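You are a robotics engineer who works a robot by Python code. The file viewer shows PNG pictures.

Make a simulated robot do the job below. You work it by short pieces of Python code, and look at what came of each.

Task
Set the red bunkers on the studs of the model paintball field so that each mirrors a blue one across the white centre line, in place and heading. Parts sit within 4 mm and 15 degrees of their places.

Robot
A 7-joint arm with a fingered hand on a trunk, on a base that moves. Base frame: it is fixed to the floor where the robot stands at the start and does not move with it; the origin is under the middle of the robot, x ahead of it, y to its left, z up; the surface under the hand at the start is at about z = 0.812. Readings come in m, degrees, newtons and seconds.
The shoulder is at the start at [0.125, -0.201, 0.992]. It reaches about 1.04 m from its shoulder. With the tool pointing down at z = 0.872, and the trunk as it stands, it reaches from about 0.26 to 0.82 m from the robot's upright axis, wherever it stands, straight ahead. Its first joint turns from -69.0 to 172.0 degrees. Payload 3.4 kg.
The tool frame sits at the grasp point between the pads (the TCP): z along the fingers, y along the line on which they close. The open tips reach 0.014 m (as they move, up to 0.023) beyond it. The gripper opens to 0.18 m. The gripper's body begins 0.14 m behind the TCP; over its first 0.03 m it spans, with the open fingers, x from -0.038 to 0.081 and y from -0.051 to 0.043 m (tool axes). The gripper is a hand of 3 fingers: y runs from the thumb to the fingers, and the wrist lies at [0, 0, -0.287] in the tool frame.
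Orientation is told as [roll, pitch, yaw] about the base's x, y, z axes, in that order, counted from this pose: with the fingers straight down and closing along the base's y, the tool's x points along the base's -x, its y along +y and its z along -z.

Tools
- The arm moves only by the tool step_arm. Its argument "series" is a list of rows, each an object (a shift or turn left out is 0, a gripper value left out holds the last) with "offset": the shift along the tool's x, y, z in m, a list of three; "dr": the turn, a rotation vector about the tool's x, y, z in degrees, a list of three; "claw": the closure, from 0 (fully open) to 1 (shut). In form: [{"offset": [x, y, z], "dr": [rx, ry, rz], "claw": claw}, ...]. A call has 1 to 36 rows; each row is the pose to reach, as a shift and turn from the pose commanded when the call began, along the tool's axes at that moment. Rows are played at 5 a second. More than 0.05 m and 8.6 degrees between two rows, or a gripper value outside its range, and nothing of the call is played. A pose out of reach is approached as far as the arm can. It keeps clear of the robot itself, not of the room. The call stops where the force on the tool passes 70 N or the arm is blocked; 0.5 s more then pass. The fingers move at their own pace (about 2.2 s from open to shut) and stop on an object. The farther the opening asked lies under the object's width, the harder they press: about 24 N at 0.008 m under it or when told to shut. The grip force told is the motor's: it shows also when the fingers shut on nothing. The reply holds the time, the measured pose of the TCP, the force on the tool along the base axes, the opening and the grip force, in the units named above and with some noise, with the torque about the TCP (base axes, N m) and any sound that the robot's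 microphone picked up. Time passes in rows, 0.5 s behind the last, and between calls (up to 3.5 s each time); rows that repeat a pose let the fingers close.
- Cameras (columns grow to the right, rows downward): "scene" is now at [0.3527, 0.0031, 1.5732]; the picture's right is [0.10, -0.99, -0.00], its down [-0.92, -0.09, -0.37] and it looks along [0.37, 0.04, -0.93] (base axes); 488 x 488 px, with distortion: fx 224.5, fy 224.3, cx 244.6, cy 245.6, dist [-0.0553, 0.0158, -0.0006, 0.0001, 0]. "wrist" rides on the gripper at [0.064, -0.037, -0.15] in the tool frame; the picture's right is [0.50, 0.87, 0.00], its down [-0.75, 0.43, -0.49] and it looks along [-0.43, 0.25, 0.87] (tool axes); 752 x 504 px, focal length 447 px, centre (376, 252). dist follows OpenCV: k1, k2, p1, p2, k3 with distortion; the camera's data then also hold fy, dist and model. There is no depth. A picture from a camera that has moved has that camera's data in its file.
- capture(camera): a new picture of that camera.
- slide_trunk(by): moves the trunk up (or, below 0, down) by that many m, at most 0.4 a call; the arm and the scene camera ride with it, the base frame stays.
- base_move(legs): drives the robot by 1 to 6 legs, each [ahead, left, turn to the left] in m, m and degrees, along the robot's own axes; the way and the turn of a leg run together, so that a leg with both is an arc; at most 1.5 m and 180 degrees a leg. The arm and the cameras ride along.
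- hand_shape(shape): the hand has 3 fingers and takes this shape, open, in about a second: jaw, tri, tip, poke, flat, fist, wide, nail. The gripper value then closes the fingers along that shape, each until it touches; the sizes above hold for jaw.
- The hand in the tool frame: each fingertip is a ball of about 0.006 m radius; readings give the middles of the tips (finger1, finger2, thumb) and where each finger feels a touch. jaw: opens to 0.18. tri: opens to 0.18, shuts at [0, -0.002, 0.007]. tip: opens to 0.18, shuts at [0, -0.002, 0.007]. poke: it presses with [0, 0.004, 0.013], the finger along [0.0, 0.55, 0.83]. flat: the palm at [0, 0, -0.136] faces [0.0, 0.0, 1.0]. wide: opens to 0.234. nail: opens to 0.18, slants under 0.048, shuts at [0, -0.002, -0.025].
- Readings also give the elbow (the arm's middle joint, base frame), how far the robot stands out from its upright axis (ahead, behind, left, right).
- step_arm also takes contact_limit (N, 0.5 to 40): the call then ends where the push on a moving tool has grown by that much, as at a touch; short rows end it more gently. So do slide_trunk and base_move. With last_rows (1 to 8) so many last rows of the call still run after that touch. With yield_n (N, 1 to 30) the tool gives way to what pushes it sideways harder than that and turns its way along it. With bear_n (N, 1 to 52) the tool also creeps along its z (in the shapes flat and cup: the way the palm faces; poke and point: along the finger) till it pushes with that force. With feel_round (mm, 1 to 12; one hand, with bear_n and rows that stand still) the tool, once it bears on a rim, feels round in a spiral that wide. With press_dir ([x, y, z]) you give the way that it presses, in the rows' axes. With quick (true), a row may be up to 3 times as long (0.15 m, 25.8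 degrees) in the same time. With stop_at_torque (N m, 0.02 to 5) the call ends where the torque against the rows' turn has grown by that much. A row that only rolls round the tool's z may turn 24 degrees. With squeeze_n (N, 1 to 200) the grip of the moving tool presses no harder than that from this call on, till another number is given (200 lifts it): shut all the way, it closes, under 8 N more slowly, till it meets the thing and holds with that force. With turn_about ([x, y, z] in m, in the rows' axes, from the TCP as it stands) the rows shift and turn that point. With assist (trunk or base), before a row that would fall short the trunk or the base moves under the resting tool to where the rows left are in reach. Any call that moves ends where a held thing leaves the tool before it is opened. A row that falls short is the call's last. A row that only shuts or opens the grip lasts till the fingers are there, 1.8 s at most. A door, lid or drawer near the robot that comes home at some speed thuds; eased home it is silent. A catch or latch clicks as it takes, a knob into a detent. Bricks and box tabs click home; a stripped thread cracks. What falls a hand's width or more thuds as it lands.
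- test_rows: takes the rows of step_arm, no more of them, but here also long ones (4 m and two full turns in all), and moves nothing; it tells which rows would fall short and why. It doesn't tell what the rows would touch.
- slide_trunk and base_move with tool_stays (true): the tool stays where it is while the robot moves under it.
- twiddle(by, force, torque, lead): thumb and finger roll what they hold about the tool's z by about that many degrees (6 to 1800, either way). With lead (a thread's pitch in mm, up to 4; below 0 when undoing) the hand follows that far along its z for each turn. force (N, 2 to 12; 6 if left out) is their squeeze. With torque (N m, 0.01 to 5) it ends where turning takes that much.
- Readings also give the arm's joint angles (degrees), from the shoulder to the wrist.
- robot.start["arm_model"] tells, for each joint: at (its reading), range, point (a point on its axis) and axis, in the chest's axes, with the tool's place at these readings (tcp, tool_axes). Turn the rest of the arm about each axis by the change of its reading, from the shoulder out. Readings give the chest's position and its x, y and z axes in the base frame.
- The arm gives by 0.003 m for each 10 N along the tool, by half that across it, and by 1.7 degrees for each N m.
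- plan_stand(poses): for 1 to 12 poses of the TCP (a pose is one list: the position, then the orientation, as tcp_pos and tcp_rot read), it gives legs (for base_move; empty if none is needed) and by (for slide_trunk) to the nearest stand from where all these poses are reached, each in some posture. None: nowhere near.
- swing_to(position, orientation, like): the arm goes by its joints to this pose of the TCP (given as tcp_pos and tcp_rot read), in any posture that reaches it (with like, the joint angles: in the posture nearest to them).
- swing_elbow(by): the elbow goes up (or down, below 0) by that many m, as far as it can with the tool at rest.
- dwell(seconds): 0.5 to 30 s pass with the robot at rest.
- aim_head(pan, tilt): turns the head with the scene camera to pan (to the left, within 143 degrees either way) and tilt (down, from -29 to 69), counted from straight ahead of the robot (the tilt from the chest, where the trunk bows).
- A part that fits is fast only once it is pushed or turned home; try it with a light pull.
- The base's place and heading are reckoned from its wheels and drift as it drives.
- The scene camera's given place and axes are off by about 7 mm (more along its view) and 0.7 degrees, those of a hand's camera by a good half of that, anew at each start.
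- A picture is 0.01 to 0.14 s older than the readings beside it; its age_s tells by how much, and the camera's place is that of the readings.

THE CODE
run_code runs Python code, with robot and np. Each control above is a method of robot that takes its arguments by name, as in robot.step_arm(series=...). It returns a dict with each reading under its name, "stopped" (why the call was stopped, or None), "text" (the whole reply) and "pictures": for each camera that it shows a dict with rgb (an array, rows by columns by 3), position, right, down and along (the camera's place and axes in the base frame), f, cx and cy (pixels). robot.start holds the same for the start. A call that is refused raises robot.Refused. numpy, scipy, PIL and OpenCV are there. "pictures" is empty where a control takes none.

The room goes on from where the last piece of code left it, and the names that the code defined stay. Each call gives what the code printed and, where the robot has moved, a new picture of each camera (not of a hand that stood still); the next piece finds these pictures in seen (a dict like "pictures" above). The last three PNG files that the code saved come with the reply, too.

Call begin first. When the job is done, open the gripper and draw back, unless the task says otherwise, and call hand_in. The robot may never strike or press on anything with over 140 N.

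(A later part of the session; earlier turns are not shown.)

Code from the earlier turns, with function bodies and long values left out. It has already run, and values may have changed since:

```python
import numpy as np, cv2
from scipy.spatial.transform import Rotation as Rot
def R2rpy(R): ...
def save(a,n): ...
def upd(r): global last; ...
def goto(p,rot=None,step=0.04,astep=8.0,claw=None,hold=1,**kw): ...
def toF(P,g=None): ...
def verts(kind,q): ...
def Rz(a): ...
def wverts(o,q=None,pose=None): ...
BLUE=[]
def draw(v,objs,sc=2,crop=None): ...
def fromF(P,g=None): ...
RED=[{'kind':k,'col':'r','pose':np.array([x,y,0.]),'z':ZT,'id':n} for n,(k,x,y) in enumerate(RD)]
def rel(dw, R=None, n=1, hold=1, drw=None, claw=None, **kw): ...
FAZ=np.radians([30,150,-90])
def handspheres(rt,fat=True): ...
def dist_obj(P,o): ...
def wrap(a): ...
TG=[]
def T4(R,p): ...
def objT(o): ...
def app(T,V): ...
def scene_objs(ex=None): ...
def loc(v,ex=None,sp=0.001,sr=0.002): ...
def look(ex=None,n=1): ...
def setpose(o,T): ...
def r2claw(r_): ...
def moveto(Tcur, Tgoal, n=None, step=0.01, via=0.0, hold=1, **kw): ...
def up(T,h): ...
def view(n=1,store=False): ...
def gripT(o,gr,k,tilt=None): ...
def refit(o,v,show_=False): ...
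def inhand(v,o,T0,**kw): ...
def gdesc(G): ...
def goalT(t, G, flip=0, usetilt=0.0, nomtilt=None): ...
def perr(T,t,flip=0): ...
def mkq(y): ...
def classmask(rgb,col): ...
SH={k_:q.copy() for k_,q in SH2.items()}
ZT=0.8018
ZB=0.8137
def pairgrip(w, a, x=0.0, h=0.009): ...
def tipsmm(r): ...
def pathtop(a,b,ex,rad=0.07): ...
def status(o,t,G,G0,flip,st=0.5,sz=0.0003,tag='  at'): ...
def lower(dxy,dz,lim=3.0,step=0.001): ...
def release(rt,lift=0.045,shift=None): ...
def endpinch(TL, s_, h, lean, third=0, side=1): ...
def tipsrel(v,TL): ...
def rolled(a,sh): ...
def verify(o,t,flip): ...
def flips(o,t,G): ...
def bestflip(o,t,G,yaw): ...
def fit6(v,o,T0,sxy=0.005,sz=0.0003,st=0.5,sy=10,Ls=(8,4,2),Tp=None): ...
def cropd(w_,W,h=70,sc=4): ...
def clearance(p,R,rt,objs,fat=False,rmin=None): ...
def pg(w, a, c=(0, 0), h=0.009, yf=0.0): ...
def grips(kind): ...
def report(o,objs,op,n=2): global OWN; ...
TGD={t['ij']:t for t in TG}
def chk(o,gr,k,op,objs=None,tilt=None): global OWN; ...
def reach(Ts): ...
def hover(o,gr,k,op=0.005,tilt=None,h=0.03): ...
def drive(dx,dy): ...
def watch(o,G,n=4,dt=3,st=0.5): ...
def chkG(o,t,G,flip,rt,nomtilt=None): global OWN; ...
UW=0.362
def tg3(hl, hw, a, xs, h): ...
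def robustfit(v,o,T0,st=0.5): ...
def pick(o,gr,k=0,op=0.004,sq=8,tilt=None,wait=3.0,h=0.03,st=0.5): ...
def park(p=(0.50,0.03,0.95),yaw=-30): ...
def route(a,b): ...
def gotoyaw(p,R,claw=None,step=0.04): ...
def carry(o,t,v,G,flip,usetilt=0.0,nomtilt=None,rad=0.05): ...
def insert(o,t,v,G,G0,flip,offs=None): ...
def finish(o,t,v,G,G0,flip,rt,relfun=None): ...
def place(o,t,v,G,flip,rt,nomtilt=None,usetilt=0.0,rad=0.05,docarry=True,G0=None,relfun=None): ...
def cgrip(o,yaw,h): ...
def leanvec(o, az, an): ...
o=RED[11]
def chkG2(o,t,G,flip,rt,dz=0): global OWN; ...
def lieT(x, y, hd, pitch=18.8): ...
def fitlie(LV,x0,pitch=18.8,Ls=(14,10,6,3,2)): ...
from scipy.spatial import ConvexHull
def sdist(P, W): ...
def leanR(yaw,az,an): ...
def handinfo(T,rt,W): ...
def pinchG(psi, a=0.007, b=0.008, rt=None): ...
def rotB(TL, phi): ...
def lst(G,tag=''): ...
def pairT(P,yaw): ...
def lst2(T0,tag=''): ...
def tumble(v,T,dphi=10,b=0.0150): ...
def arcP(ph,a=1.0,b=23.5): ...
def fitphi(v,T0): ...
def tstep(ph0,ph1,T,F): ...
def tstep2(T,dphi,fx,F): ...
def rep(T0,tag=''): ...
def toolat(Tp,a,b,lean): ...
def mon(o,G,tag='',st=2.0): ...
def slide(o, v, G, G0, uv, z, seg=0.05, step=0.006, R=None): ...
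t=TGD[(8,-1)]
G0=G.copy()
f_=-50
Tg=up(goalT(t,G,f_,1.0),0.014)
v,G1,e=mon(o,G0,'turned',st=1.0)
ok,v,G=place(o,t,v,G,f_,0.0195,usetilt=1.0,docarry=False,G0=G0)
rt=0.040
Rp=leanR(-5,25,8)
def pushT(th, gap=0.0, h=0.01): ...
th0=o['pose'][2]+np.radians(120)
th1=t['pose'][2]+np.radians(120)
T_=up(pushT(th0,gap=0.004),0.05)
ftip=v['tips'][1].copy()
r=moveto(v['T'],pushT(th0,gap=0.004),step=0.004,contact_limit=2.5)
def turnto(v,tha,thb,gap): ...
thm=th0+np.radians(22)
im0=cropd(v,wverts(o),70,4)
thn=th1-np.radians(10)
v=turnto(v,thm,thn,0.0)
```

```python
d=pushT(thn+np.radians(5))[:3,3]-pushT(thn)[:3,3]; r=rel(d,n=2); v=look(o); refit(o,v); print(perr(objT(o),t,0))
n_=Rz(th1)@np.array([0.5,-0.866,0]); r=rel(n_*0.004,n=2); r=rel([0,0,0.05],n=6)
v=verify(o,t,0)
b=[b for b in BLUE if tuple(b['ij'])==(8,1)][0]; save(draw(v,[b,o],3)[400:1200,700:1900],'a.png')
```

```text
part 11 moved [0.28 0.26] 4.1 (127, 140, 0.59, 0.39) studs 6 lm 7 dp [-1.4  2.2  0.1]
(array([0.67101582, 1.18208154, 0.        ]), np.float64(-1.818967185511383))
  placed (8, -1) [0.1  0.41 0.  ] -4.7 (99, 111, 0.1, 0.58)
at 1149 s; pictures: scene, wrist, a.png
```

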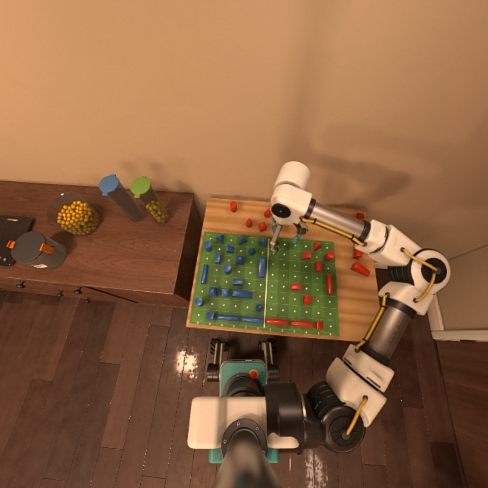

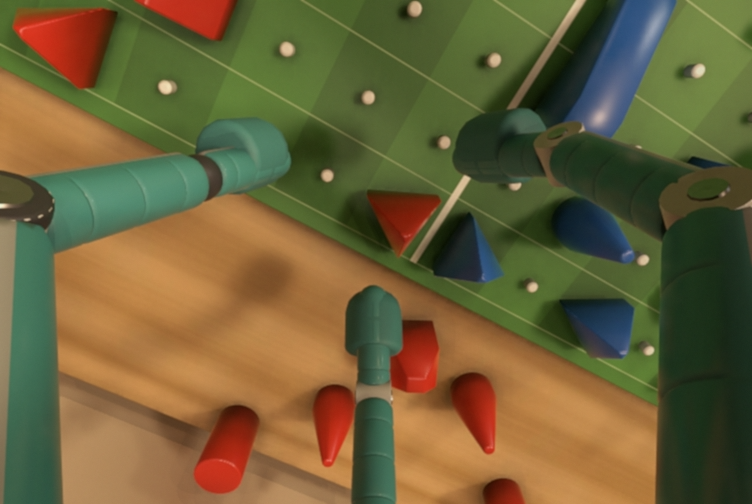

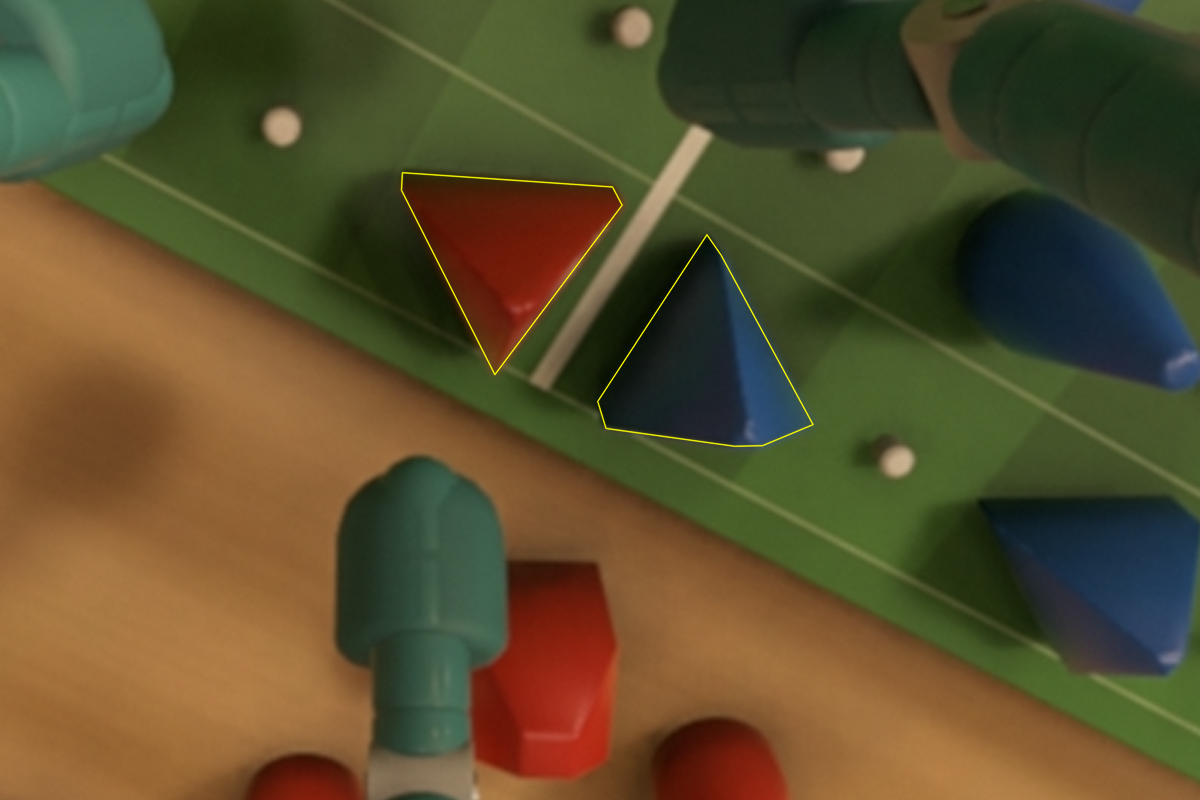

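```python
def insert(o,t,v,G,G0,flip,offs=None):
    offs=offs or [(0,0),(0,0),(0,0)]+[(1.3*np.cos(a),1.3*np.sin(a)) for a in np.radians([0,120,240,60,180,300])]
    T=v['T']@G; d,a=perr(T,t,flip)
    for n_,of in enumerate(offs):
        of=np.array(of,float)
        for i in range(3):
            e=d[:2]-of
            if np.hypot(*e)<0.7 and d[2]>7.8: break
            r=rel(np.r_[-e/1000*0.8,max(0.0092-d[2]/1000,0)]); v,G,T,d,a=status(o,t,G,G0,flip)
        G1=G.copy(); r=lower(-(d[:2]-of)/1000*0.5,d[2]/1000-0.003,lim=2); v,G,T,d,a=status(o,t,G,G0,flip)
        if np.linalg.norm(G[:3,3]-G1[:3,3])>0.0015: print('  shifted in the grip'); return False,v,G,d
        if d[2]<4.3: return True,v,G,d
        print('  on the stud top, try',n_+1,'touch',v['r'].get('touch'))
        if n_<3 and v['r']['mean force'][2]>0.5:
            ra=T[:3,3]-v['cam']['position']; ra=ra/ra[2]*(7.1-d[2])/1000*0.6; G0[:3,3]+=v['T'][:3,:3].T@ra; G=G0.copy(); d=d+ra*1000; print('  grip height mended by',round(ra[2]*1000,1))
    return False,v,G,d
def turnheld(o,v,G,G0,Rg,step=3.0):
    # turn the held part in place to the tool orientation Rg, slowly
    for it in range(4):
        T=v['T']@G; rv=Rot.from_matrix(Rg@v['T'][:3,:3].T).as_rotvec(); an=np.degrees(np.linalg.norm(rv))
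        if an<2: break
        Q=Rot.from_rotvec(rv*min(1,50/an)).as_matrix(); Tn=T4(Q@v['T'][:3,:3],T[:3,3]+Q@(v['T'][:3,3]-T[:3,3]))
        r=moveto(v['T'],Tn,n=int(np.ceil(min(an,50)/step))); assert not r['stopped'],r['text']
        v,G1,e=mon(o,G0,'turned',st=1.0); assert e is not None and np.linalg.norm(G1[:3,3]-G0[:3,3])<0.003 and v['r']['finger_force']>3.5,'grip changed'
        T,G,e=inhand(v,o,v['T']@G0,sxy=0.002,sz=0.0002,st=0.5)
    return v,G
o=RED[10]; t=TGD[(8,-3)]; an=5; tl=leanvec(o,175,an); gr=(180,np.zeros(2),0.0163,0.0078+0.013*np.sin(np.radians(an)))
print(chk(o,gr,0,0.004,tilt=tl))
r=rel([0,0,0.03],n=2)
v,G,ok=pick(o,gr,0,op=0.004,tilt=tl,sq=5); G0=G.copy()
v,G1,e=mon(o,G0)
```

```text
([-4.0, -3.0, 45.0], (50.0, None, 8), 'every row is in reach')
  part 10 moved [ 0.19 -0.51] -0.1 (54, 107, 0.05, 0.02) studs 0 lm 2 dp [ 0.5  2.  -1.4]
  part 10 moved [-2.61 -0.32] -0.3 (44, 136, 0.22, 0.08) studs 0 lm 1 dp [-2.1  2.3 -4. ]
  off [ 1.4  0.8 26.2] tips r [21.  19.9 20.3]
  down: stop None off [ 2.  -3.2  3.8] None
  part 10 moved [ 2.85 -0.41] 3.5 (46, 150, 0.23, 0.14) studs 0 lm 0 dp [0. 0. 0.]
  shut [[13.5, 7.8, 6.6], [-13.1, 7.8, 6.8], [0.0, -13.8, 7.2]] 5.2 [True, True, True]
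  lower: stopped in row 5: the force on the tool changed by as much as was asked; the commanded pose now lies on the row's line, as far along as the tool got [-0.3, -0.3, 1.0] []
  grip [ -0.7   0.8 -15. ] tilt 5.0 hd 88.7 (61, 156, 0.21, 0.4) [-0.04, 0.26, 0.45] dp [0. 0. 0.]
  hold [ -1.2   0.6 -15. ] tilt 5.0 hd 87.9 (52, 156, 0.23, 0.43) [[13.5, 7.8, 6.6], [-13.1, 7.8, 6.8], [0.0, -15.3, 6.8]] 4.2
  hold [ -1.2   0.6 -15. ] tilt 5.0 hd 87.8 (54, 156, 0.26, 0.47) [[13.5, 7.8, 6.6], [-13.1, 7.8, 6.8], [0.0, -15.3, 6.8]] 4.5
  drift 0.06 OK
 [ -2.    0.1 -13.3] tilt 4.8 hd 87.4 (75, 158, 0.16, 0.33) 5.1 tips [[7.5, 12.3, 5.6], [8.7, -14.2, 7.2], [-15.0, -2.1, 7.4]] touch [[4.6, 8.0, 5.1], [7.0, -11.1, 7.0], [-10.1, -2.3, 7.3]]
at 1172 s; pictures: scene, wrist, a.png
```

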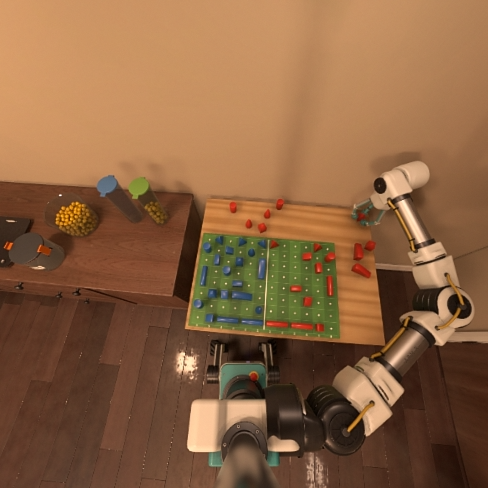

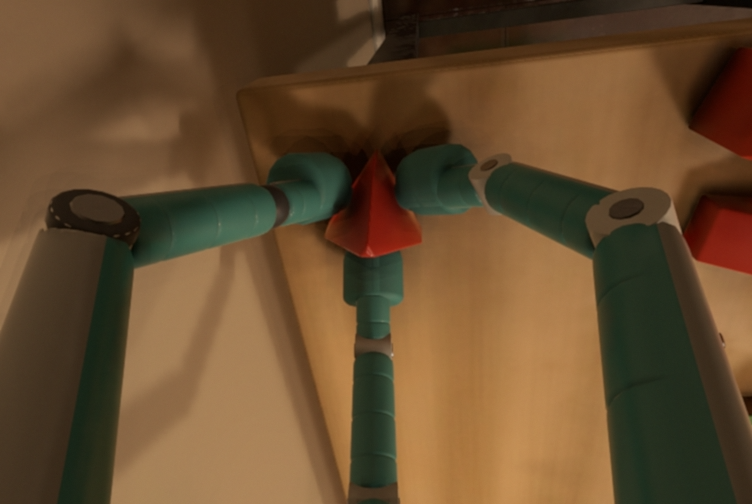

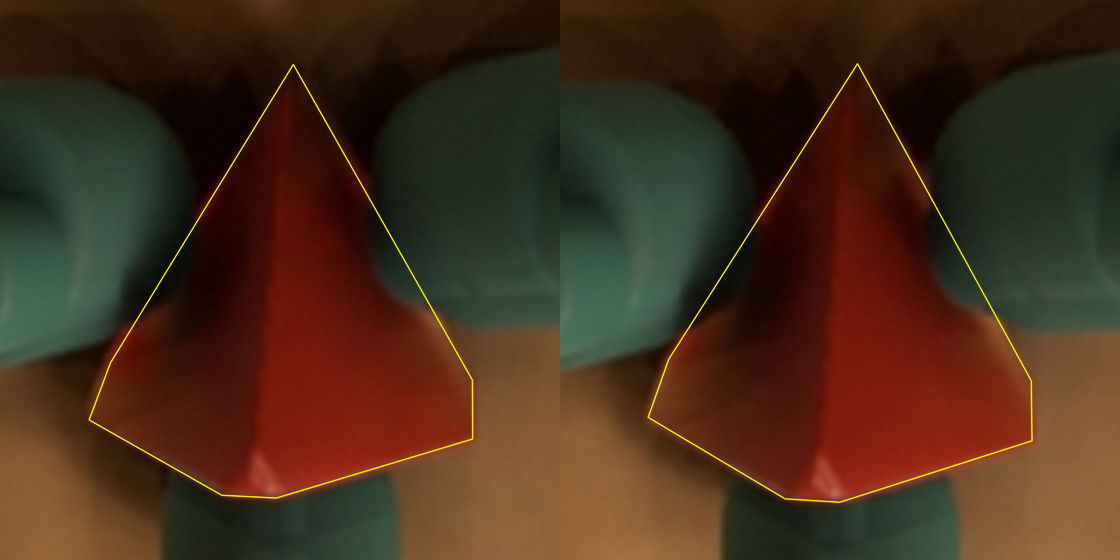

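```python
f_=bestflip(o,t,G,-5); Tg=goalT(t,G,f_,1.0); OWN=[t]; print(f_,R2rpy(Tg[:3,:3]).round(),clearance(Tg[:3,3],Tg[:3,:3],0.020,scene_objs(o),fat=True),reach([up(Tg,0.02),Tg])); OWN=[]
G0[2,3]=0.0143; v=look(o); T,G,e=inhand(v,o,v['T']@G0,sxy=0.003,sz=0.0001,st=0.5); G0=G.copy()
v,G=slide(o,v,G,G0,(0.265,-0.33),ZT+0.005,seg=0.07)
v,G=slide(o,v,G,G0,(0.245,-0.13),ZT+0.005,seg=0.07,step=0.008)
v,G=turnheld(o,v,G,G0,Tg[:3,:3])
v,G=slide(o,v,G,G0,(0.215,-0.105),ZB+0.0115)
v,G=slide(o,v,G,G0,(0.147,-0.105),ZB+0.0115,seg=0.07)
ok,v,G=place(o,t,v,G,f_,0.0205,usetilt=1.0,docarry=False,G0=G0)
```

```text
0 [-3. -4. -3.] (np.float64(1.1), 'stud', 157) every row is in reach
[ 265. -330.    5.] [ -2.   -0.3 -13.5] tilt 3.8 hd 90.6 (53, 158, 0.33, 0.21) 5.1 tips [[7.9, 12.1, 6.4], [8.2, -14.8, 7.3], [-14.7, -1.4, 7.3]] touch [[5.4, 7.7, 5.6], [5.9, -11.1, 7.6], [-10.5, -0.4, 7.1]]
[ 257. -260.    4.] [ -1.8  -0.5 -13.3] tilt 4.1 hd 89.6 (58, 158, 0.24, 0.21) 4.8 tips [[8.6, 11.4, 6.7], [8.2, -15.3, 7.1], [-14.6, -1.4, 7.0]] touch [[5.8, 8.0, 5.4], [6.2, -10.9, 6.8], [-10.5, -1.6, 7.5]]
[ 251. -190.    5.] [ -1.5  -0.1 -14.1] tilt 4.1 hd 91.3 (53, 158, 0.3, 0.08) 5.1 tips [[7.7, 12.7, 7.0], [7.0, -13.9, 7.2], [-14.9, -0.7, 7.9]] touch [[5.5, 8.9, 5.9], [5.4, -10.3, 7.2], [-10.3, -0.6, 7.4]]
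[ 245. -130.    5.] [ -1.6  -0.4 -13.5] tilt 4.0 hd 90.5 (63, 158, 0.29, 0.19) 5.7 tips [[7.8, 12.6, 6.5], [7.4, -14.0, 6.7], [-14.7, -1.1, 7.4]] touch [[5.4, 8.5, 5.8], [5.6, -11.6, 6.6], [-10.3, -0.6, 7.7]]
turned [ -2.   -0.5 -13.8] tilt 4.4 hd 89.4 (70, 157, 0.1, 0.19) 4.9 tips [[7.8, 12.4, 6.7], [7.9, -14.4, 8.7], [-14.4, -1.7, 7.9]] touch [[5.7, 8.2, 7.4], [5.4, -11.3, 6.9], [-10.2, -1.8, 7.5]]
[ 215. -105.   23.] [ -2.3  -0.4 -13.6] tilt 4.5 hd 89.9 (60, 158, 0.2, 0.21) 4.6 tips [[7.7, 12.1, 6.4], [7.6, -14.8, 7.9], [-14.6, -1.8, 7.5]] touch [[5.4, 7.7, 6.9], [5.0, -11.5, 6.8], [-10.8, -2.5, 7.0]]
[ 147. -105.   23.] [ -2.5  -0.3 -12.7] tilt 4.5 hd 88.5 (62, 159, 0.19, 0.37) 5.0 tips [[7.3, 12.0, 5.6], [7.9, -14.9, 6.9], [-14.6, -2.5, 6.7]] touch [[5.6, 8.6, 6.2], [6.0, -11.5, 6.8], [-9.8, -2.9, 6.1]]
  align [ 0.02  0.17 12.71] 0.3 | [ -1.9   0.  -14.2] tilt 4.8 hd 88.9 (65, 157, 0.33, 0.56) studs 6 5.2
  lower: None [-0.8, 0.4, -0.2] []
  at [0.37 0.14 9.06] -0.1 | [ -2.5  -0.  -14.2] tilt 4.8 hd 88.5 (65, 157, 0.36, 0.54) F [0.09, 0.03, -0.39] 5.1
  lower: stopped in row 4: the force on the tool changed by as much as was asked; the commanded pose now lies on the row's line, as far along as the tool got [-0.7, 0.1, 1.8] []
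  at [1.29 0.35 8.23] 0.8 | [ -1.2   0.3 -14.3] tilt 4.9 hd 89.4 (71, 157, 0.14, 0.44) F [0.23, 0.43, 1.18] 4.9
  on the stud top, try 1 touch [[0.0102, 0.006, 0.0073], [-0.0107, 0.0046, 0.0065], [-0.0008, -0.0108, 0.0069]]
  grip height mended by -0.7
  at [ 0.36 -0.83  9.25] 0.8 | [ -1.1   0.3 -14.9] tilt 4.8 hd 89.3 (71, 156, 0.2, 0.53) F [0.12, -0.15, -0.41] 4.4
  at [-0.63  0.09  8.59] 1.2 | [ -1.2   0.4 -14.9] tilt 4.8 hd 89.8 (66, 156, 0.25, 0.48) F [-0.05, -0.41, -0.45] 4.8
  lower: None [-1.5, -0.9, -0.6] []
  at [-0.46  0.56  4.03] 2.1 | [ -1.2   0.4 -14.9] tilt 4.7 hd 90.7 (68, 156, 0.18, 0.34) F [-0.43, -0.75, -0.37] 5.0
  lower: stopped in row 7: the force on the tool changed by as much as was asked; the commanded pose now lies on the row's line, as far along as the tool got [0.0, 0.3, 0.8] []
  at [-0.24  0.49  0.79] 1.9 | [ -1.    0.7 -14.9] tilt 5.0 hd 90.4 (69, 156, 0.1, 0.27) F [0.62, -0.85, 1.03] 5.3
  open [[17.2, 10.0, 6.6], [-18.0, 10.1, 7.2], [-1.0, -20.1, 6.6]] None
  placed (8, -3) [0.1  0.25 0.  ] 0.1 (86, 125, 0.08, 0.52)
at 1209 s; pictures: scene, wrist, b.png
```

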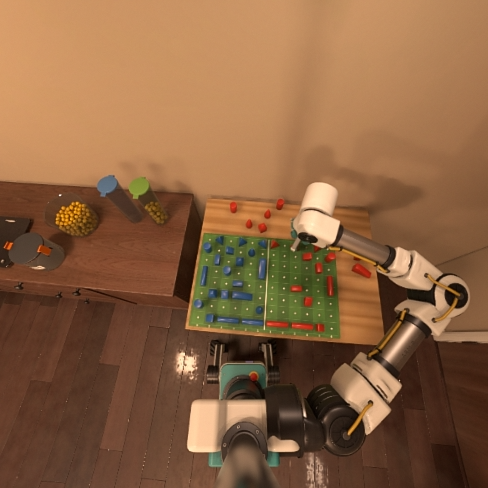

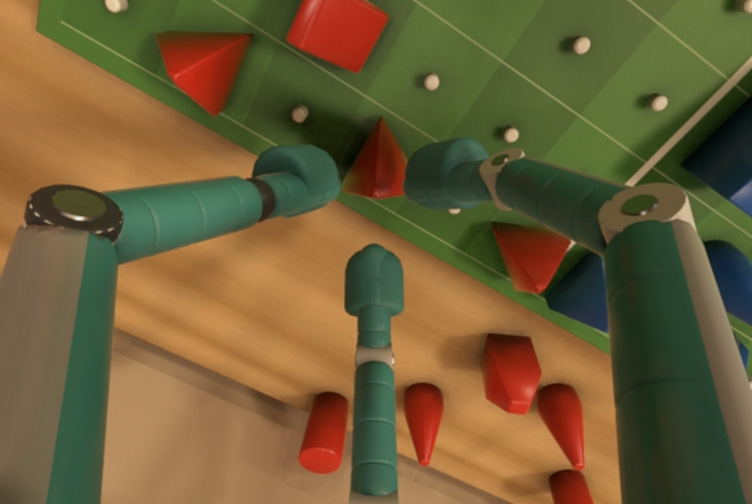

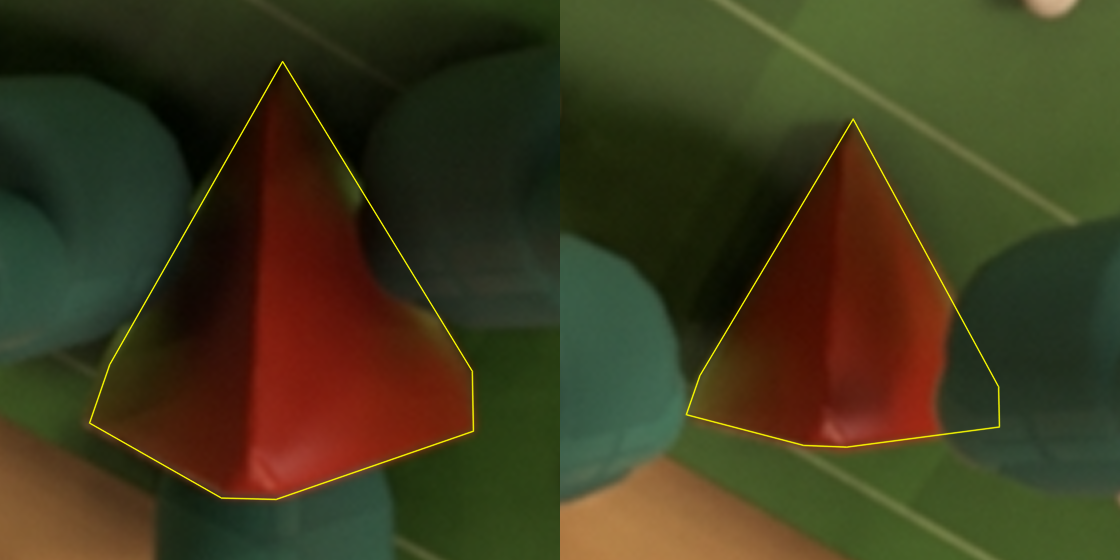

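```python
def clr(T,rt,objs,own=None,rmin=None):
    global OWN
    OWN=[own] if own is not None else []; c=clearance(T[:3,3],T[:3,:3],rt,objs,fat=True,rmin=rmin); OWN=[]; return (float(c[0]),c[1],c[2])
placed=[b for b in RED if b.get('tg')]; todo=[b for b in TG if not b.get('done')]
def sweep(t,objs,grs,op):
    out=[]
    for gr in grs:
        T=gripT(t,gr,0); out.append((gr[0],int(R2rpy(T[:3,:3])[2]))+clr(T,gr[2]+op,objs,t,None if t['kind'] in('can','cone') else 0.008)[:2])
    return out
for t in todo:
    objs=BLUE+placed+[b for b in todo if b is not t]
    k=t['kind']
    if k=='cone': grs=[(a,np.zeros(2),0.018,0.0082) for a in range(0,120,10)]
    elif k=='can': grs=[(a,np.zeros(2),0.018,0.028) for a in range(0,120,10)]
    elif k=='tem': grs=[pg(0.013,a,h=0.022,yf=-0.004) for a in (0,90,180,270)]
    else: grs=[pg(0.0107,a,(0.009,0),h=0.022) for a in (90,-90)]
    print(t['ij'],k,'all:',sorted(sweep(t,objs,grs,0.002),key=lambda a:-a[2])[:3])
    print('        now:',sorted(sweep(t,BLUE+placed,grs,0.002),key=lambda a:-a[2])[:3])
print(SH['tem'],SH['lw'],verts('lw',SH['lw']).round(4).tolist(),verts('tem',SH['tem']).round(4).tolist())
```

```text
(2, -1) cone all: [(10, 95, 1.3, 'stud'), (20, 105, 0.0, 'rlog(1, -1.5)'), (0, 85, -2.6, 'bcone(2, 1)')]
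        now: [(10, 95, 1.3, 'stud'), (20, 105, 0.0, 'rlog(1, -1.5)'), (0, 85, -2.6, 'bcone(2, 1)')]
(2, -6) can all: [(100, -174, 13.9, 'stud'), (110, -164, 13.8, 'stud'), (90, 175, 13.4, 'stud')]
        now: [(40, 125, 14.9, 'rsw(1, -5)'), (70, 155, 14.0, 'stud'), (80, 165, 14.0, 'stud')]
(3, -2.5) lw all: [(90, 85, -5.8, 'rbrick(4, -3)'), (-90, -94, -6.2, 'rbrick(4, -3)')]
        now: [(90, 85, -5.8, 'rbrick(4, -3)'), (-90, -94, -6.2, 'rbrick(4, -3)')]
(3, -5) tem all: [(270, -4, -6.5, 'rsw(3, -4)'), (180, -94, -7.5, 'rlog(4.5, -6)'), (0, 85, -21.9, 'tcan(2, -6)')]
        now: [(0, 85, 4.8, 'stud'), (270, -4, -6.5, 'rsw(3, -4)'), (180, -94, -7.5, 'rlog(4.5, -6)')]
(5.5, -1) lw all: [(-90, -4, -6.4, 'blw(5.5, 1)'), (90, 175, -7.2, 'blw(5.5, 1)')]
        now: [(-90, -4, -6.4, 'blw(5.5, 1)'), (90, 175, -7.2, 'blw(5.5, 1)')]
(5, -4) can all: [(100, -174, 13.4, 'rbrick(6, -5)'), (110, -164, 12.5, 'rbrick(4, -3)'), (90, 175, 9.2, 'rbrick(6, -5)')]
        now: [(100, -174, 13.4, 'rbrick(6, -5)'), (110, -164, 12.5, 'rbrick(4, -3)'), (90, 175, 9.2, 'rbrick(6, -5)')]
(6, -3) tem all: [(180, -94, -17.3, 'tcone(7, -2)'), (270, -4, -17.3, 'tcone(7, -2)'), (0, 85, -21.9, 'tcan(5, -4)')]
        now: [(0, 85, 4.8, 'stud'), (270, -4, 4.8, 'stud'), (180, -94, -8.7, 'rsw(7, -4)')]
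(7, -2) cone all: [(70, 155, 1.7, 'stud'), (80, 165, 1.7, 'stud'), (50, 135, 1.6, 'stud')]
        now: [(70, 155, 1.7, 'stud'), (80, 165, 1.7, 'stud'), (50, 135, 1.6, 'stud')]
[13.  29.6  4.8 45. ] [34.6 10.7 12.  37.4 15.2] [[-0.0346, 0.0107, 0.0], [0.0346, 0.0107, 0.0], [0.0346, 0.0107, 0.0374], [0.0194, 0.0107, 0.0374], [-0.0346, 0.0107, 0.012], [-0.0346, -0.0107, 0.0], [0.0346, -0.0107, 0.0], [0.0346, -0.0107, 0.0374], [0.0194, -0.0107, 0.0374], [-0.0346, -0.0107, 0.012]] [[0.013, 0.013, 0.0], [-0.013, 0.013, 0.0], [-0.013, -0.013, 0.0], [0.013, -0.013, 0.0], [0.013, 0.013, 0.0296], [-0.013, 0.013, 0.0296], [-0.013, -0.013, 0.0296], [0.013, -0.013, 0.0296], [0.0048, 0.0048, 0.045], [-0.0048, 0.0048, 0.045], [-0.0048, -0.0048, 0.045], [0.0048, -0.0048, 0.045]]
at 1209 s; pictures: none, as the robot has not moved
```

```python
def clro(T,rt,objs,fat=True):
    S=handspheres(rt,fat); P=app(T,S[:,:3]); out=[]
    for b in objs:
        if np.linalg.norm(b['pose'][:2]-T[:2,3])<0.13: out.append((round(float((dist_obj(P,b)-S[:,3]).min()*1000),1),b['col']+b['kind']))
    return sorted(out)[:2]
def cg(o,yaw,h): return (wrap(yaw-90-np.degrees(o['pose'][2])),np.zeros(2),0.0185,h)
for yaw in range(-60,60,10):
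    s=f'{yaw:4d}'
    for i in (16,17):
        T=gripT(RED[i],cg(RED[i],yaw,0.008),0); s+=f' | {i}: {clro(T,0.0225,scene_objs(RED[i]))[0]} w{clr(T,0.0225,[])[2]}'
    for ij in ((7,-2),(2,-1)):
        t=TGD[ij]; T=gripT(t,cg(t,yaw,0.008),0); s+=f' | {ij}: {clro(T,0.0215,BLUE+placed)[0]} s{clr(T,0.0215,[],t)[0]}'
    print(s)
```

```text
-60 | 16: (11.6, 'rcan') w11 | 17: (13.2, 'rtem') w63 | (7, -2): (3.6, 'rdor') s-0.6 | (2, -1): (-13.1, 'bcone') s-0.6
 -50 | 16: (18.3, 'rcan') w7 | 17: (7.7, 'rtem') w59 | (7, -2): (5.4, 'rdor') s1.9 | (2, -1): (-10.0, 'bcone') s1.9
 -40 | 16: (24.0, 'rcan') w5 | 17: (2.0, 'rtem') w57 | (7, -2): (9.6, 'rdor') s-0.7 | (2, -1): (-5.5, 'bcone') s-0.7
 -30 | 16: (20.8, 'rtem') w5 | 17: (-2.9, 'rtem') w57 | (7, -2): (9.6, 'rdor') s-0.8 | (2, -1): (-0.6, 'bcone') s-0.8
 -20 | 16: (15.2, 'rtem') w7 | 17: (-4.9, 'rtem') w59 | (7, -2): (5.4, 'rdor') s1.7 | (2, -1): (0.5, 'blog') s1.7
 -10 | 16: (9.9, 'rtem') w11 | 17: (-4.0, 'rtem') w62 | (7, -2): (3.0, 'rdor') s-0.8 | (2, -1): (-2.9, 'rlog') s-0.8
   0 | 16: (6.1, 'rtem') w17 | 17: (0.1, 'rtem') w68 | (7, -2): (2.9, 'rdor') s-0.8 | (2, -1): (-6.0, 'rlog') s-0.8
  10 | 16: (4.7, 'rtem') w19 | 17: (5.8, 'rtem') w71 | (7, -2): (4.4, 'rdor') s1.8 | (2, -1): (-7.8, 'rlog') s1.8
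  20 | 16: (6.0, 'rtem') w19 | 17: (11.5, 'rtem') w71 | (7, -2): (6.5, 'rdor') s-0.5 | (2, -1): (-8.8, 'rlog') s-0.5
  30 | 16: (4.2, 'rcan') w19 | 17: (16.8, 'rtem') w71 | (7, -2): (6.5, 'rdor') s-0.5 | (2, -1): (-8.8, 'rlog') s-0.5
  40 | 16: (3.7, 'rcan') w19 | 17: (21.8, 'rtem') w71 | (7, -2): (4.8, 'rdor') s2.1 | (2, -1): (-9.9, 'bcone') s2.1
  50 | 16: (6.3, 'rcan') w17 | 17: (18.9, 'rtem') w68 | (7, -2): (3.6, 'rdor') s-0.5 | (2, -1): (-13.2, 'bcone') s-0.5
at 1209 s; pictures: none, as the robot has not moved
```

```python
_loc=loc
def look(ex=None,n=1):
    v=view(n,store=False); w=_loc(dict(v),ex)
    if w['ns']<2 and w['nl']<3: w=_loc(dict(v),ex,sp=0.0003,sr=0.0006)
    return w
o=RED[16]; t=TGD[(7,-2)]; gr=cg(o,-14,0.0080)
r=rel([0,0,0.03],n=2)
v,G,ok=pick(o,gr,0,op=0.004,sq=5); G0=G.copy()
for i in range(2):
    v,G1,e=mon(o,G0); upd(robot.dwell(seconds=3))
```

```text
part 16 moved [-0.22 -0.17] -0.0 (83, 87, 0.1, 0.36) studs 0 lm 3 dp [0.1 2.  0.1]
  part 16 moved [-0.32 -1.04] 0.0 (62, 117, 0.13, 0.19) studs 0 lm 3 dp [0.1 1.3 0.3]
  off [-1.2 -0.1 29.8] tips r [22.9 23.5 22.8]
  down: stop None off [-0.4  0.   1.1] None
  part 16 moved [0.38 0.19] -0.0 (90, 142, 0.43, 0.37) studs 0 lm 3 dp [-0.8 -0.   0.6]
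  shut [[17.1, 9.1, 7.2], [-17.1, 8.6, 7.0], [0.3, -17.4, 6.9]] 4.9 [True, True, True]
  lower: stopped in row 5: the force on the tool changed by as much as was asked; the commanded pose now lies on the row's line, as far along as the tool got [-0.2, -0.3, 2.2] []
  grip [ -0.    0.7 -13.7] tilt 0.3 hd -160.8 (97, 145, 0.3, 0.46) [0.3, -0.3, 0.97] dp [-0.6  1.4 -0.8]
  hold [  0.3   0.8 -13.6] tilt 1.1 hd -160.8 (91, 143, 0.29, 0.63) [[17.3, 9.1, 7.5], [-15.5, 9.3, 7.0], [0.8, -17.1, 6.6]] 3.4
  hold [  0.2   0.9 -13.6] tilt 1.4 hd -160.8 (93, 143, 0.28, 0.6) [[15.9, 10.3, 8.3], [-16.0, 8.4, 6.8], [0.8, -17.1, 6.6]] 3.7
  drift 0.11 OK
 [ -0.6   0.6 -11.7] tilt 1.9 hd -160.8 (79, 145, 0.22, 0.44) 3.3 tips [[11.2, -14.3, 3.3], [-18.3, -2.0, 4.4], [5.9, 16.5, 5.6]] touch [[7.4, -10.8, 5.1], [-13.7, -2.8, 4.7], [3.4, 13.4, 5.2]]
 [ -0.4   0.7 -11.5] tilt 1.1 hd -160.8 (79, 145, 0.22, 0.45) 3.2 tips [[13.0, -14.4, 5.0], [-19.2, -4.0, 3.7], [5.5, 16.8, 4.5]] touch [[9.3, -11.4, 4.2], [-13.6, -2.1, 3.7], [4.1, 13.2, 5.1]]
at 1238 s; pictures: scene, wrist, a.png
```

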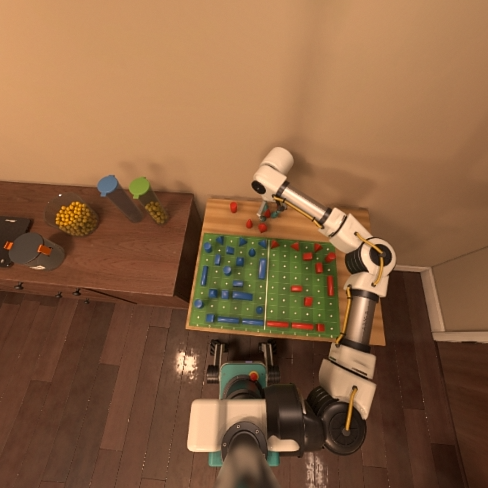

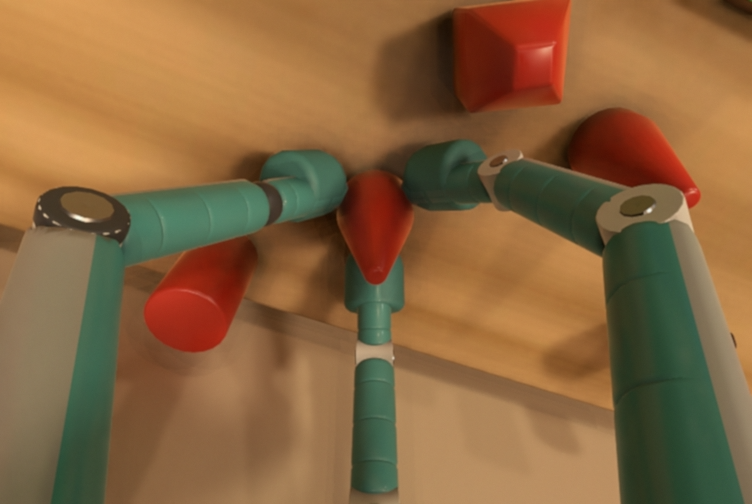

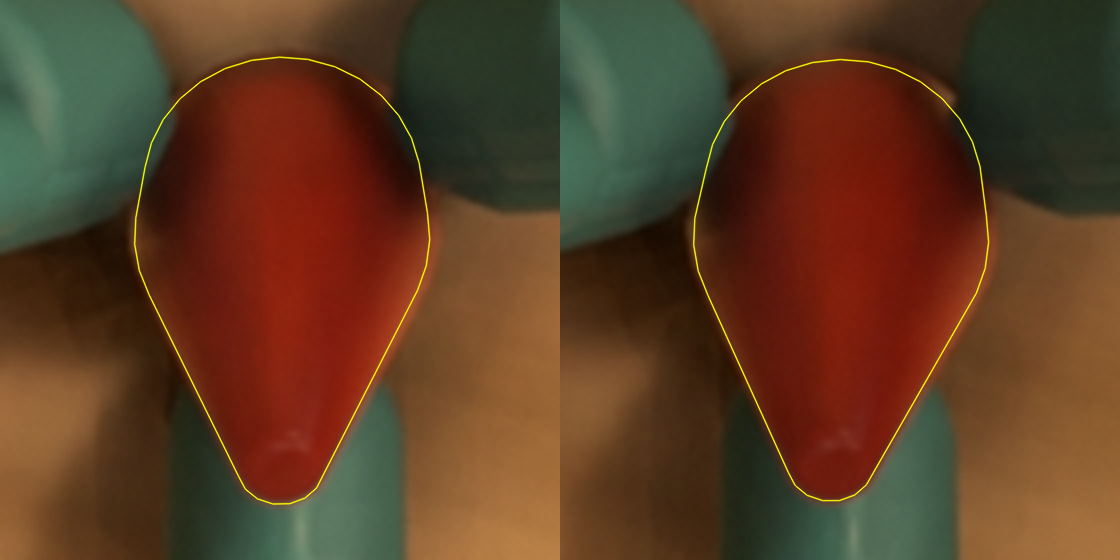

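```python
GF=G1.copy(); FF=v['r']['finger_force']
def slide(o,v,G,G0,uv,z,seg=0.06,step=0.007,R=None):
    for it in range(12):
        T=v['T']@G; d=fromF([uv[0],uv[1],z])-T[:3,3]; n=np.linalg.norm(d)
        if n<0.003: break
        d=d*min(1,seg/n); r=rel(d,n=max(2,int(np.ceil(np.linalg.norm(d)/step)))); assert not r['stopped'],r['text']
        v=look(o); T,G1,e=inhand(v,o,v['T']@GF,sxy=0.002,sz=0.002,st=1.0,Ls=(5,3,2)); print('  ',(toF(T[:3,3])*1000-[0,0,ZT*1000]).round(),gdesc(G1),e,v['r']['finger_force'])
        assert e is not None and np.linalg.norm(G1[:3,3]-GF[:3,3])<0.0028 and v['r']['finger_force']>0.55*FF,'grip changed'
        T,G,e=inhand(v,o,v['T']@G0,sxy=0.002,sz=0.0002,st=0.5)
    return v,G
def turnheld(o,v,G,G0,Rg,step=3.0):
    for it in range(5):
        T=v['T']@G; rv=Rot.from_matrix(Rg@v['T'][:3,:3].T).as_rotvec(); an=np.degrees(np.linalg.norm(rv))
        if an<2: break
        Q=Rot.from_rotvec(rv*min(1,50/an)).as_matrix(); Tn=T4(Q@v['T'][:3,:3],T[:3,3]+Q@(v['T'][:3,3]-T[:3,3]))
        r=moveto(v['T'],Tn,n=int(np.ceil(min(an,50)/step))); assert not r['stopped'],r['text']
        v=look(o); T,G1,e=inhand(v,o,v['T']@GF,sxy=0.002,sz=0.002,st=1.0,Ls=(5,3,2)); print('   turned',R2rpy(v['T'][:3,:3]).round(),gdesc(G1),e,v['r']['finger_force'])
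        assert e is not None and np.linalg.norm(G1[:3,3]-GF[:3,3])<0.0028 and v['r']['finger_force']>0.55*FF,'grip changed'
        T,G,e=inhand(v,o,v['T']@G0,sxy=0.002,sz=0.0002,st=0.5)
    return v,G
def densify(W):
    H=ConvexHull(W); E=np.unique(np.sort(np.concatenate([H.simplices[:,[0,1]],H.simplices[:,[1,2]],H.simplices[:,[0,2]]]),1),axis=0)
    return np.concatenate([W[E[:,0]]*(1-f)+W[E[:,1]]*f for f in np.linspace(0,1,5)])
def pathclr(o,R,G,pts,rt):
    # pts: field (u,v,z) of the part's base; least clearance of hand and part on each leg
    Vd=densify(verts(o['kind'],SH[o['kind']])); out=[]
    for a,b in zip(pts[:-1],pts[1:]):
        a=fromF(a); b=fromF(b); best=(99,None); wl=1
        for f in np.linspace(0,1,max(2,int(np.linalg.norm(b-a)/0.008))):
            p=a+(b-a)*f; T=T4(R,p-R@G[:3,3]); c=clro(T,rt,scene_objs(o)); P=app(T@G,Vd)
            c+=[(round(float(dist_obj(P,q).min()*1000),1),'part-'+q['col']+q['kind']) for q in scene_objs(o) if np.linalg.norm(q['pose'][:2]-p[:2])<0.1]
            if c: best=min(best,min(c))
            S=handspheres(rt,True); wl=min(wl,(UW-toF(app(T,S[:,:3]))[:,0]-S[:,3]).min())
        out.append((best,round(wl*1000)))
    return out
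v=look(o); T,G,e=inhand(v,o,v['T']@G0,sxy=0.002,sz=0.0002,st=0.5); F0=toF(T[:3,3])
for h in (0.012,0.02,0.03,0.045):
    pts=[F0,(0.262,-0.025,ZT+0.006),(0.225,-0.063,ZT+0.006),(0.215,-0.063,ZB+h),(0.105,-0.063,ZB+h),(0.105,-0.063,ZB)]
    print(h,pathclr(o,v['T'][:3,:3],G,pts,0.019))
```

```text
0.012 [((6.7, 'rtem'), 12), ((16.5, 'rtem'), 32), ((30.7, 'rdor'), 69), ((-11.0, 'rdor'), 79), ((6.1, 'rdor'), 189)]
0.02 [((6.7, 'rtem'), 12), ((16.5, 'rtem'), 32), ((33.0, 'rdor'), 69), ((-8.5, 'rdor'), 79), ((6.1, 'rdor'), 189)]
0.03 [((6.7, 'rtem'), 12), ((16.5, 'rtem'), 32), ((33.5, 'rdor'), 69), ((-3.6, 'rdor'), 79), ((6.1, 'rdor'), 189)]
0.045 [((6.7, 'rtem'), 12), ((16.5, 'rtem'), 32), ((33.5, 'rdor'), 69), ((7.0, 'rdor'), 79), ((6.1, 'rdor'), 189)]
at 1239 s; pictures: scene, wrist
```

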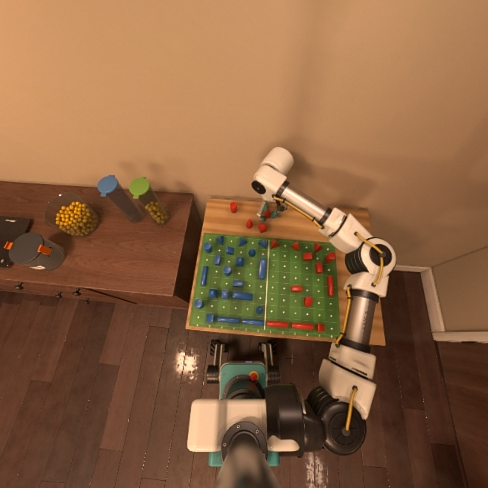

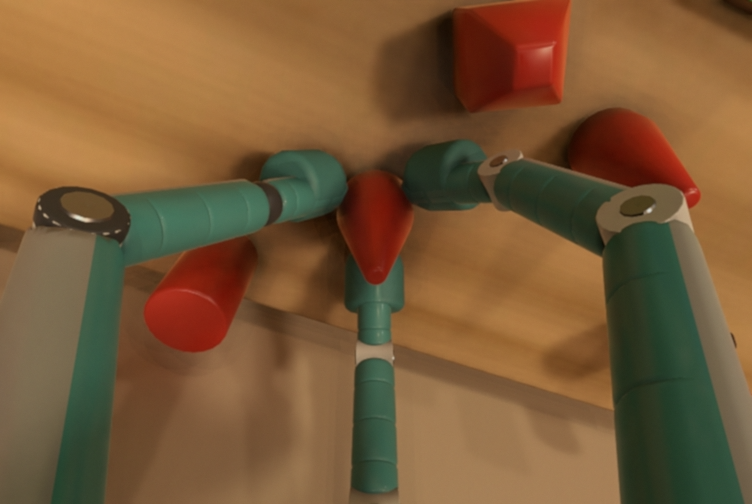

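```python
def flipfor(t,G,yaw,ut=0.0): return wrap(yaw-R2rpy(goalT(t,G,0,ut)[:3,:3])[2])
f_=flipfor(t,G,-22)
v,G=slide(o,v,G,G0,(0.272,-0.03),ZT+0.007)
v,G=slide(o,v,G,G0,(0.225,-0.063),ZT+0.006)
v,G=turnheld(o,v,G,G0,goalT(t,G,f_)[:3,:3])
v,G=slide(o,v,G,G0,(0.215,-0.063),ZB+0.047)
v,G=slide(o,v,G,G0,(0.105,-0.063),ZB+0.047,seg=0.12)
ok,v,G=place(o,t,v,G,f_,0.0225,docarry=False,G0=G0)
```

```text
[272. -30.   9.] [  0.1   0.7 -11.1] tilt 1.8 hd -160.8 (67, 145, 0.19, 0.15) 3.1
   [223. -64.   9.] [ -1.2   0.5 -10.2] tilt 0.8 hd -160.8 (89, 147, 0.17, 0.29) 3.0
   turned [ -0.  -0. -22.] [ -1.3   0.2 -10.5] tilt 0.9 hd -160.8 (81, 147, 0.15, 0.24) 3.2
   [216. -64.  61.] [ -0.3   0.3 -11. ] tilt 1.5 hd -160.8 (89, 146, 0.13, 0.17) 3.3
   [102. -63.  62.] [-1.4 -0.2 -9.4] tilt 1.2 hd -160.8 (103, 148, 0.15, 0.43) 3.3
  align [-0.33 -0.33 13.42] 0.1 | [ -0.4   0.9 -13.5] tilt 0.5 hd -160.8 (92, 144, 0.38, 1.11) studs 6 2.9
  lower: None [-0.8, 0.2, -0.1] []
  at [-0.1   0.75  8.28] 0.1 | [ -0.2   0.9 -13.5] tilt 0.6 hd -160.8 (95, 145, 0.38, 1.05) F [0.26, -0.04, -0.04] 3.6
  at [-0.1   0.76  9.03] 0.1 | [ -0.3   0.9 -13.5] tilt 0.6 hd -160.8 (95, 145, 0.37, 1.09) F [0.04, -0.28, -0.2] 3.6
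  at [-0.1  -0.25  9.71] 0.1 | [ -0.3   0.9 -13.5] tilt 0.6 hd -160.8 (97, 145, 0.42, 1.1) F [-0.15, -0.09, -0.76] 3.0
  lower: None [0.6, 0.2, -0.7] []
  at [ 0.37 -0.43  3.1 ] 0.1 | [ -0.2   1.  -13.5] tilt 0.7 hd -160.8 (96, 144, 0.32, 0.99) F [-0.12, -0.27, -0.82] 3.7
  lower: stopped in row 7: the force on the tool changed by as much as was asked; the commanded pose now lies on the row's line, as far along as the tool got [0.1, 0.5, 1.1] []
  at [ 0.48 -0.24 -0.34] 0.1 | [  0.    0.8 -13.5] tilt 0.8 hd -160.8 (103, 145, 0.31, 1.1) F [0.45, 0.26, 1.18] 3.6
  open [[18.2, 11.0, 6.7], [-18.7, 11.4, 6.7], [-0.8, -20.8, 7.4]] None
  placed (7, -2) [-0.53 -0.63  0.01] -0.0 (98, 108, 0.06, 0.65)
at 1266 s; pictures: scene, wrist, b.png
```

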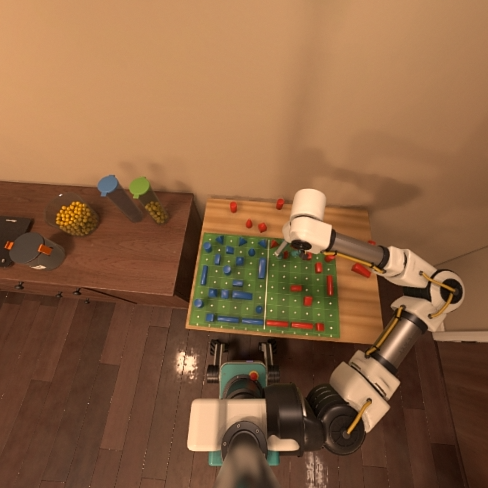

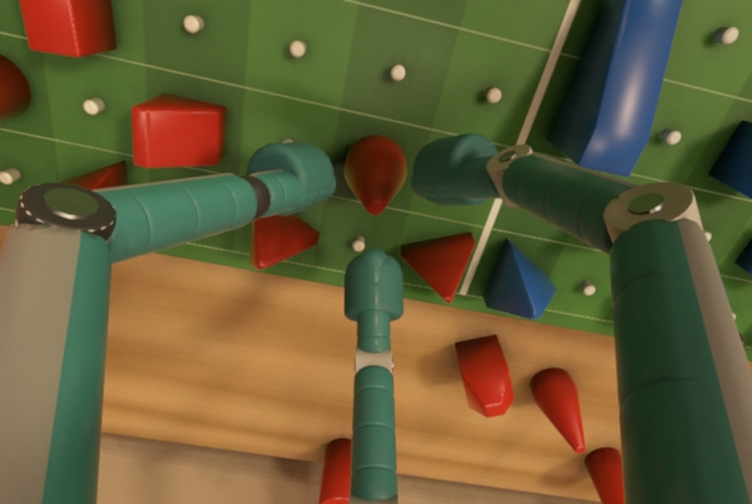

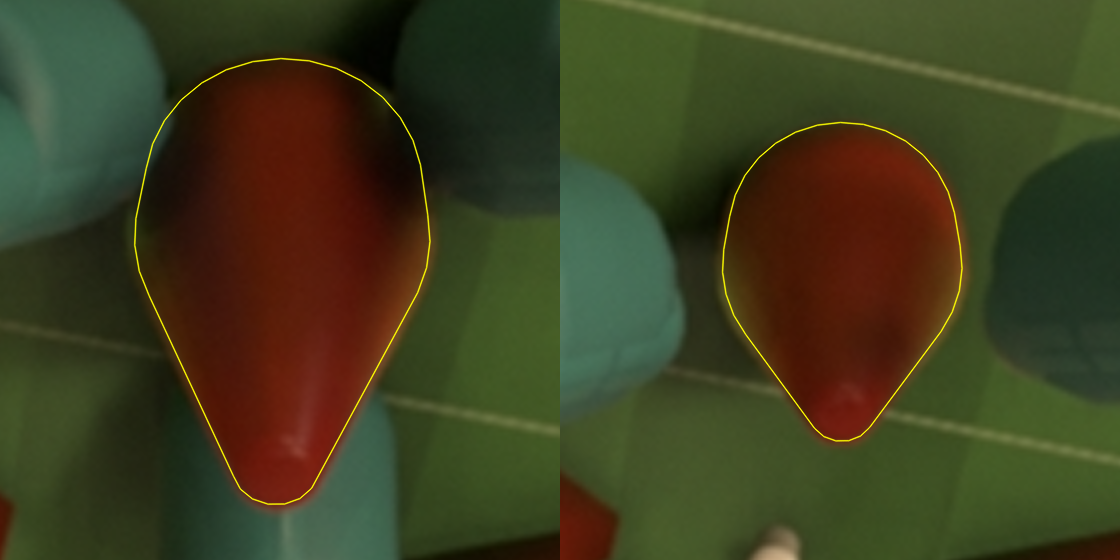

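```python
o=RED[6]; t=TGD[(6,-3)]
for a in (0,90,180,270):
    gr=pg(0.013,a,h=0.022,yf=-0.005); T=gripT(o,gr,0)
    print(a,R2rpy(T[:3,:3]).round(),round(gr[2],4),clr(T,gr[2]+0.003,scene_objs(o),None,0.008),reach([up(T,0.06),T])[:40])
    T=gripT(t,gr,0); print('   place',R2rpy(T[:3,:3]).round(),clro(T,gr[2]+0.0,scene_objs(o)),clr(T,gr[2]+0.0,[],t,0.008),reach([up(T,0.06),T])[:140])
```

```text
0 [  0.   0. -67.] 0.0365 (-17.5, 'rcone17', 58) every row is in reach
   place [ 0.  0. 85.] [(19.6, 'rsw'), (21.5, 'rcone')] (4.8, 'stud', 236) every row is in reach
90 [ 0.  0. 23.] 0.0365 (-19.0, 'rcone17', 93) every row is in reach
   place [  0.   0. 175.] [(-9.6, 'rsw'), (21.7, 'rcone')] (4.8, 'stud', 203) every row is in reach
180 [  0.   0. 113.] 0.0365 (-0.4, 'board', 66) every row is in reach
   place [  0.   0. -95.] [(-17.7, 'rcone'), (-8.2, 'rsw')] (4.8, 'stud', 221) every row is in reach
270 [   0.    0. -157.] 0.0365 (14.4, 'board', 55) every row is in reach
   place [ 0.  0. -5.] [(-17.6, 'rcone'), (19.4, 'rsw')] (4.8, 'stud', 228) every row is in reach
at 1266 s; pictures: scene, wrist
```

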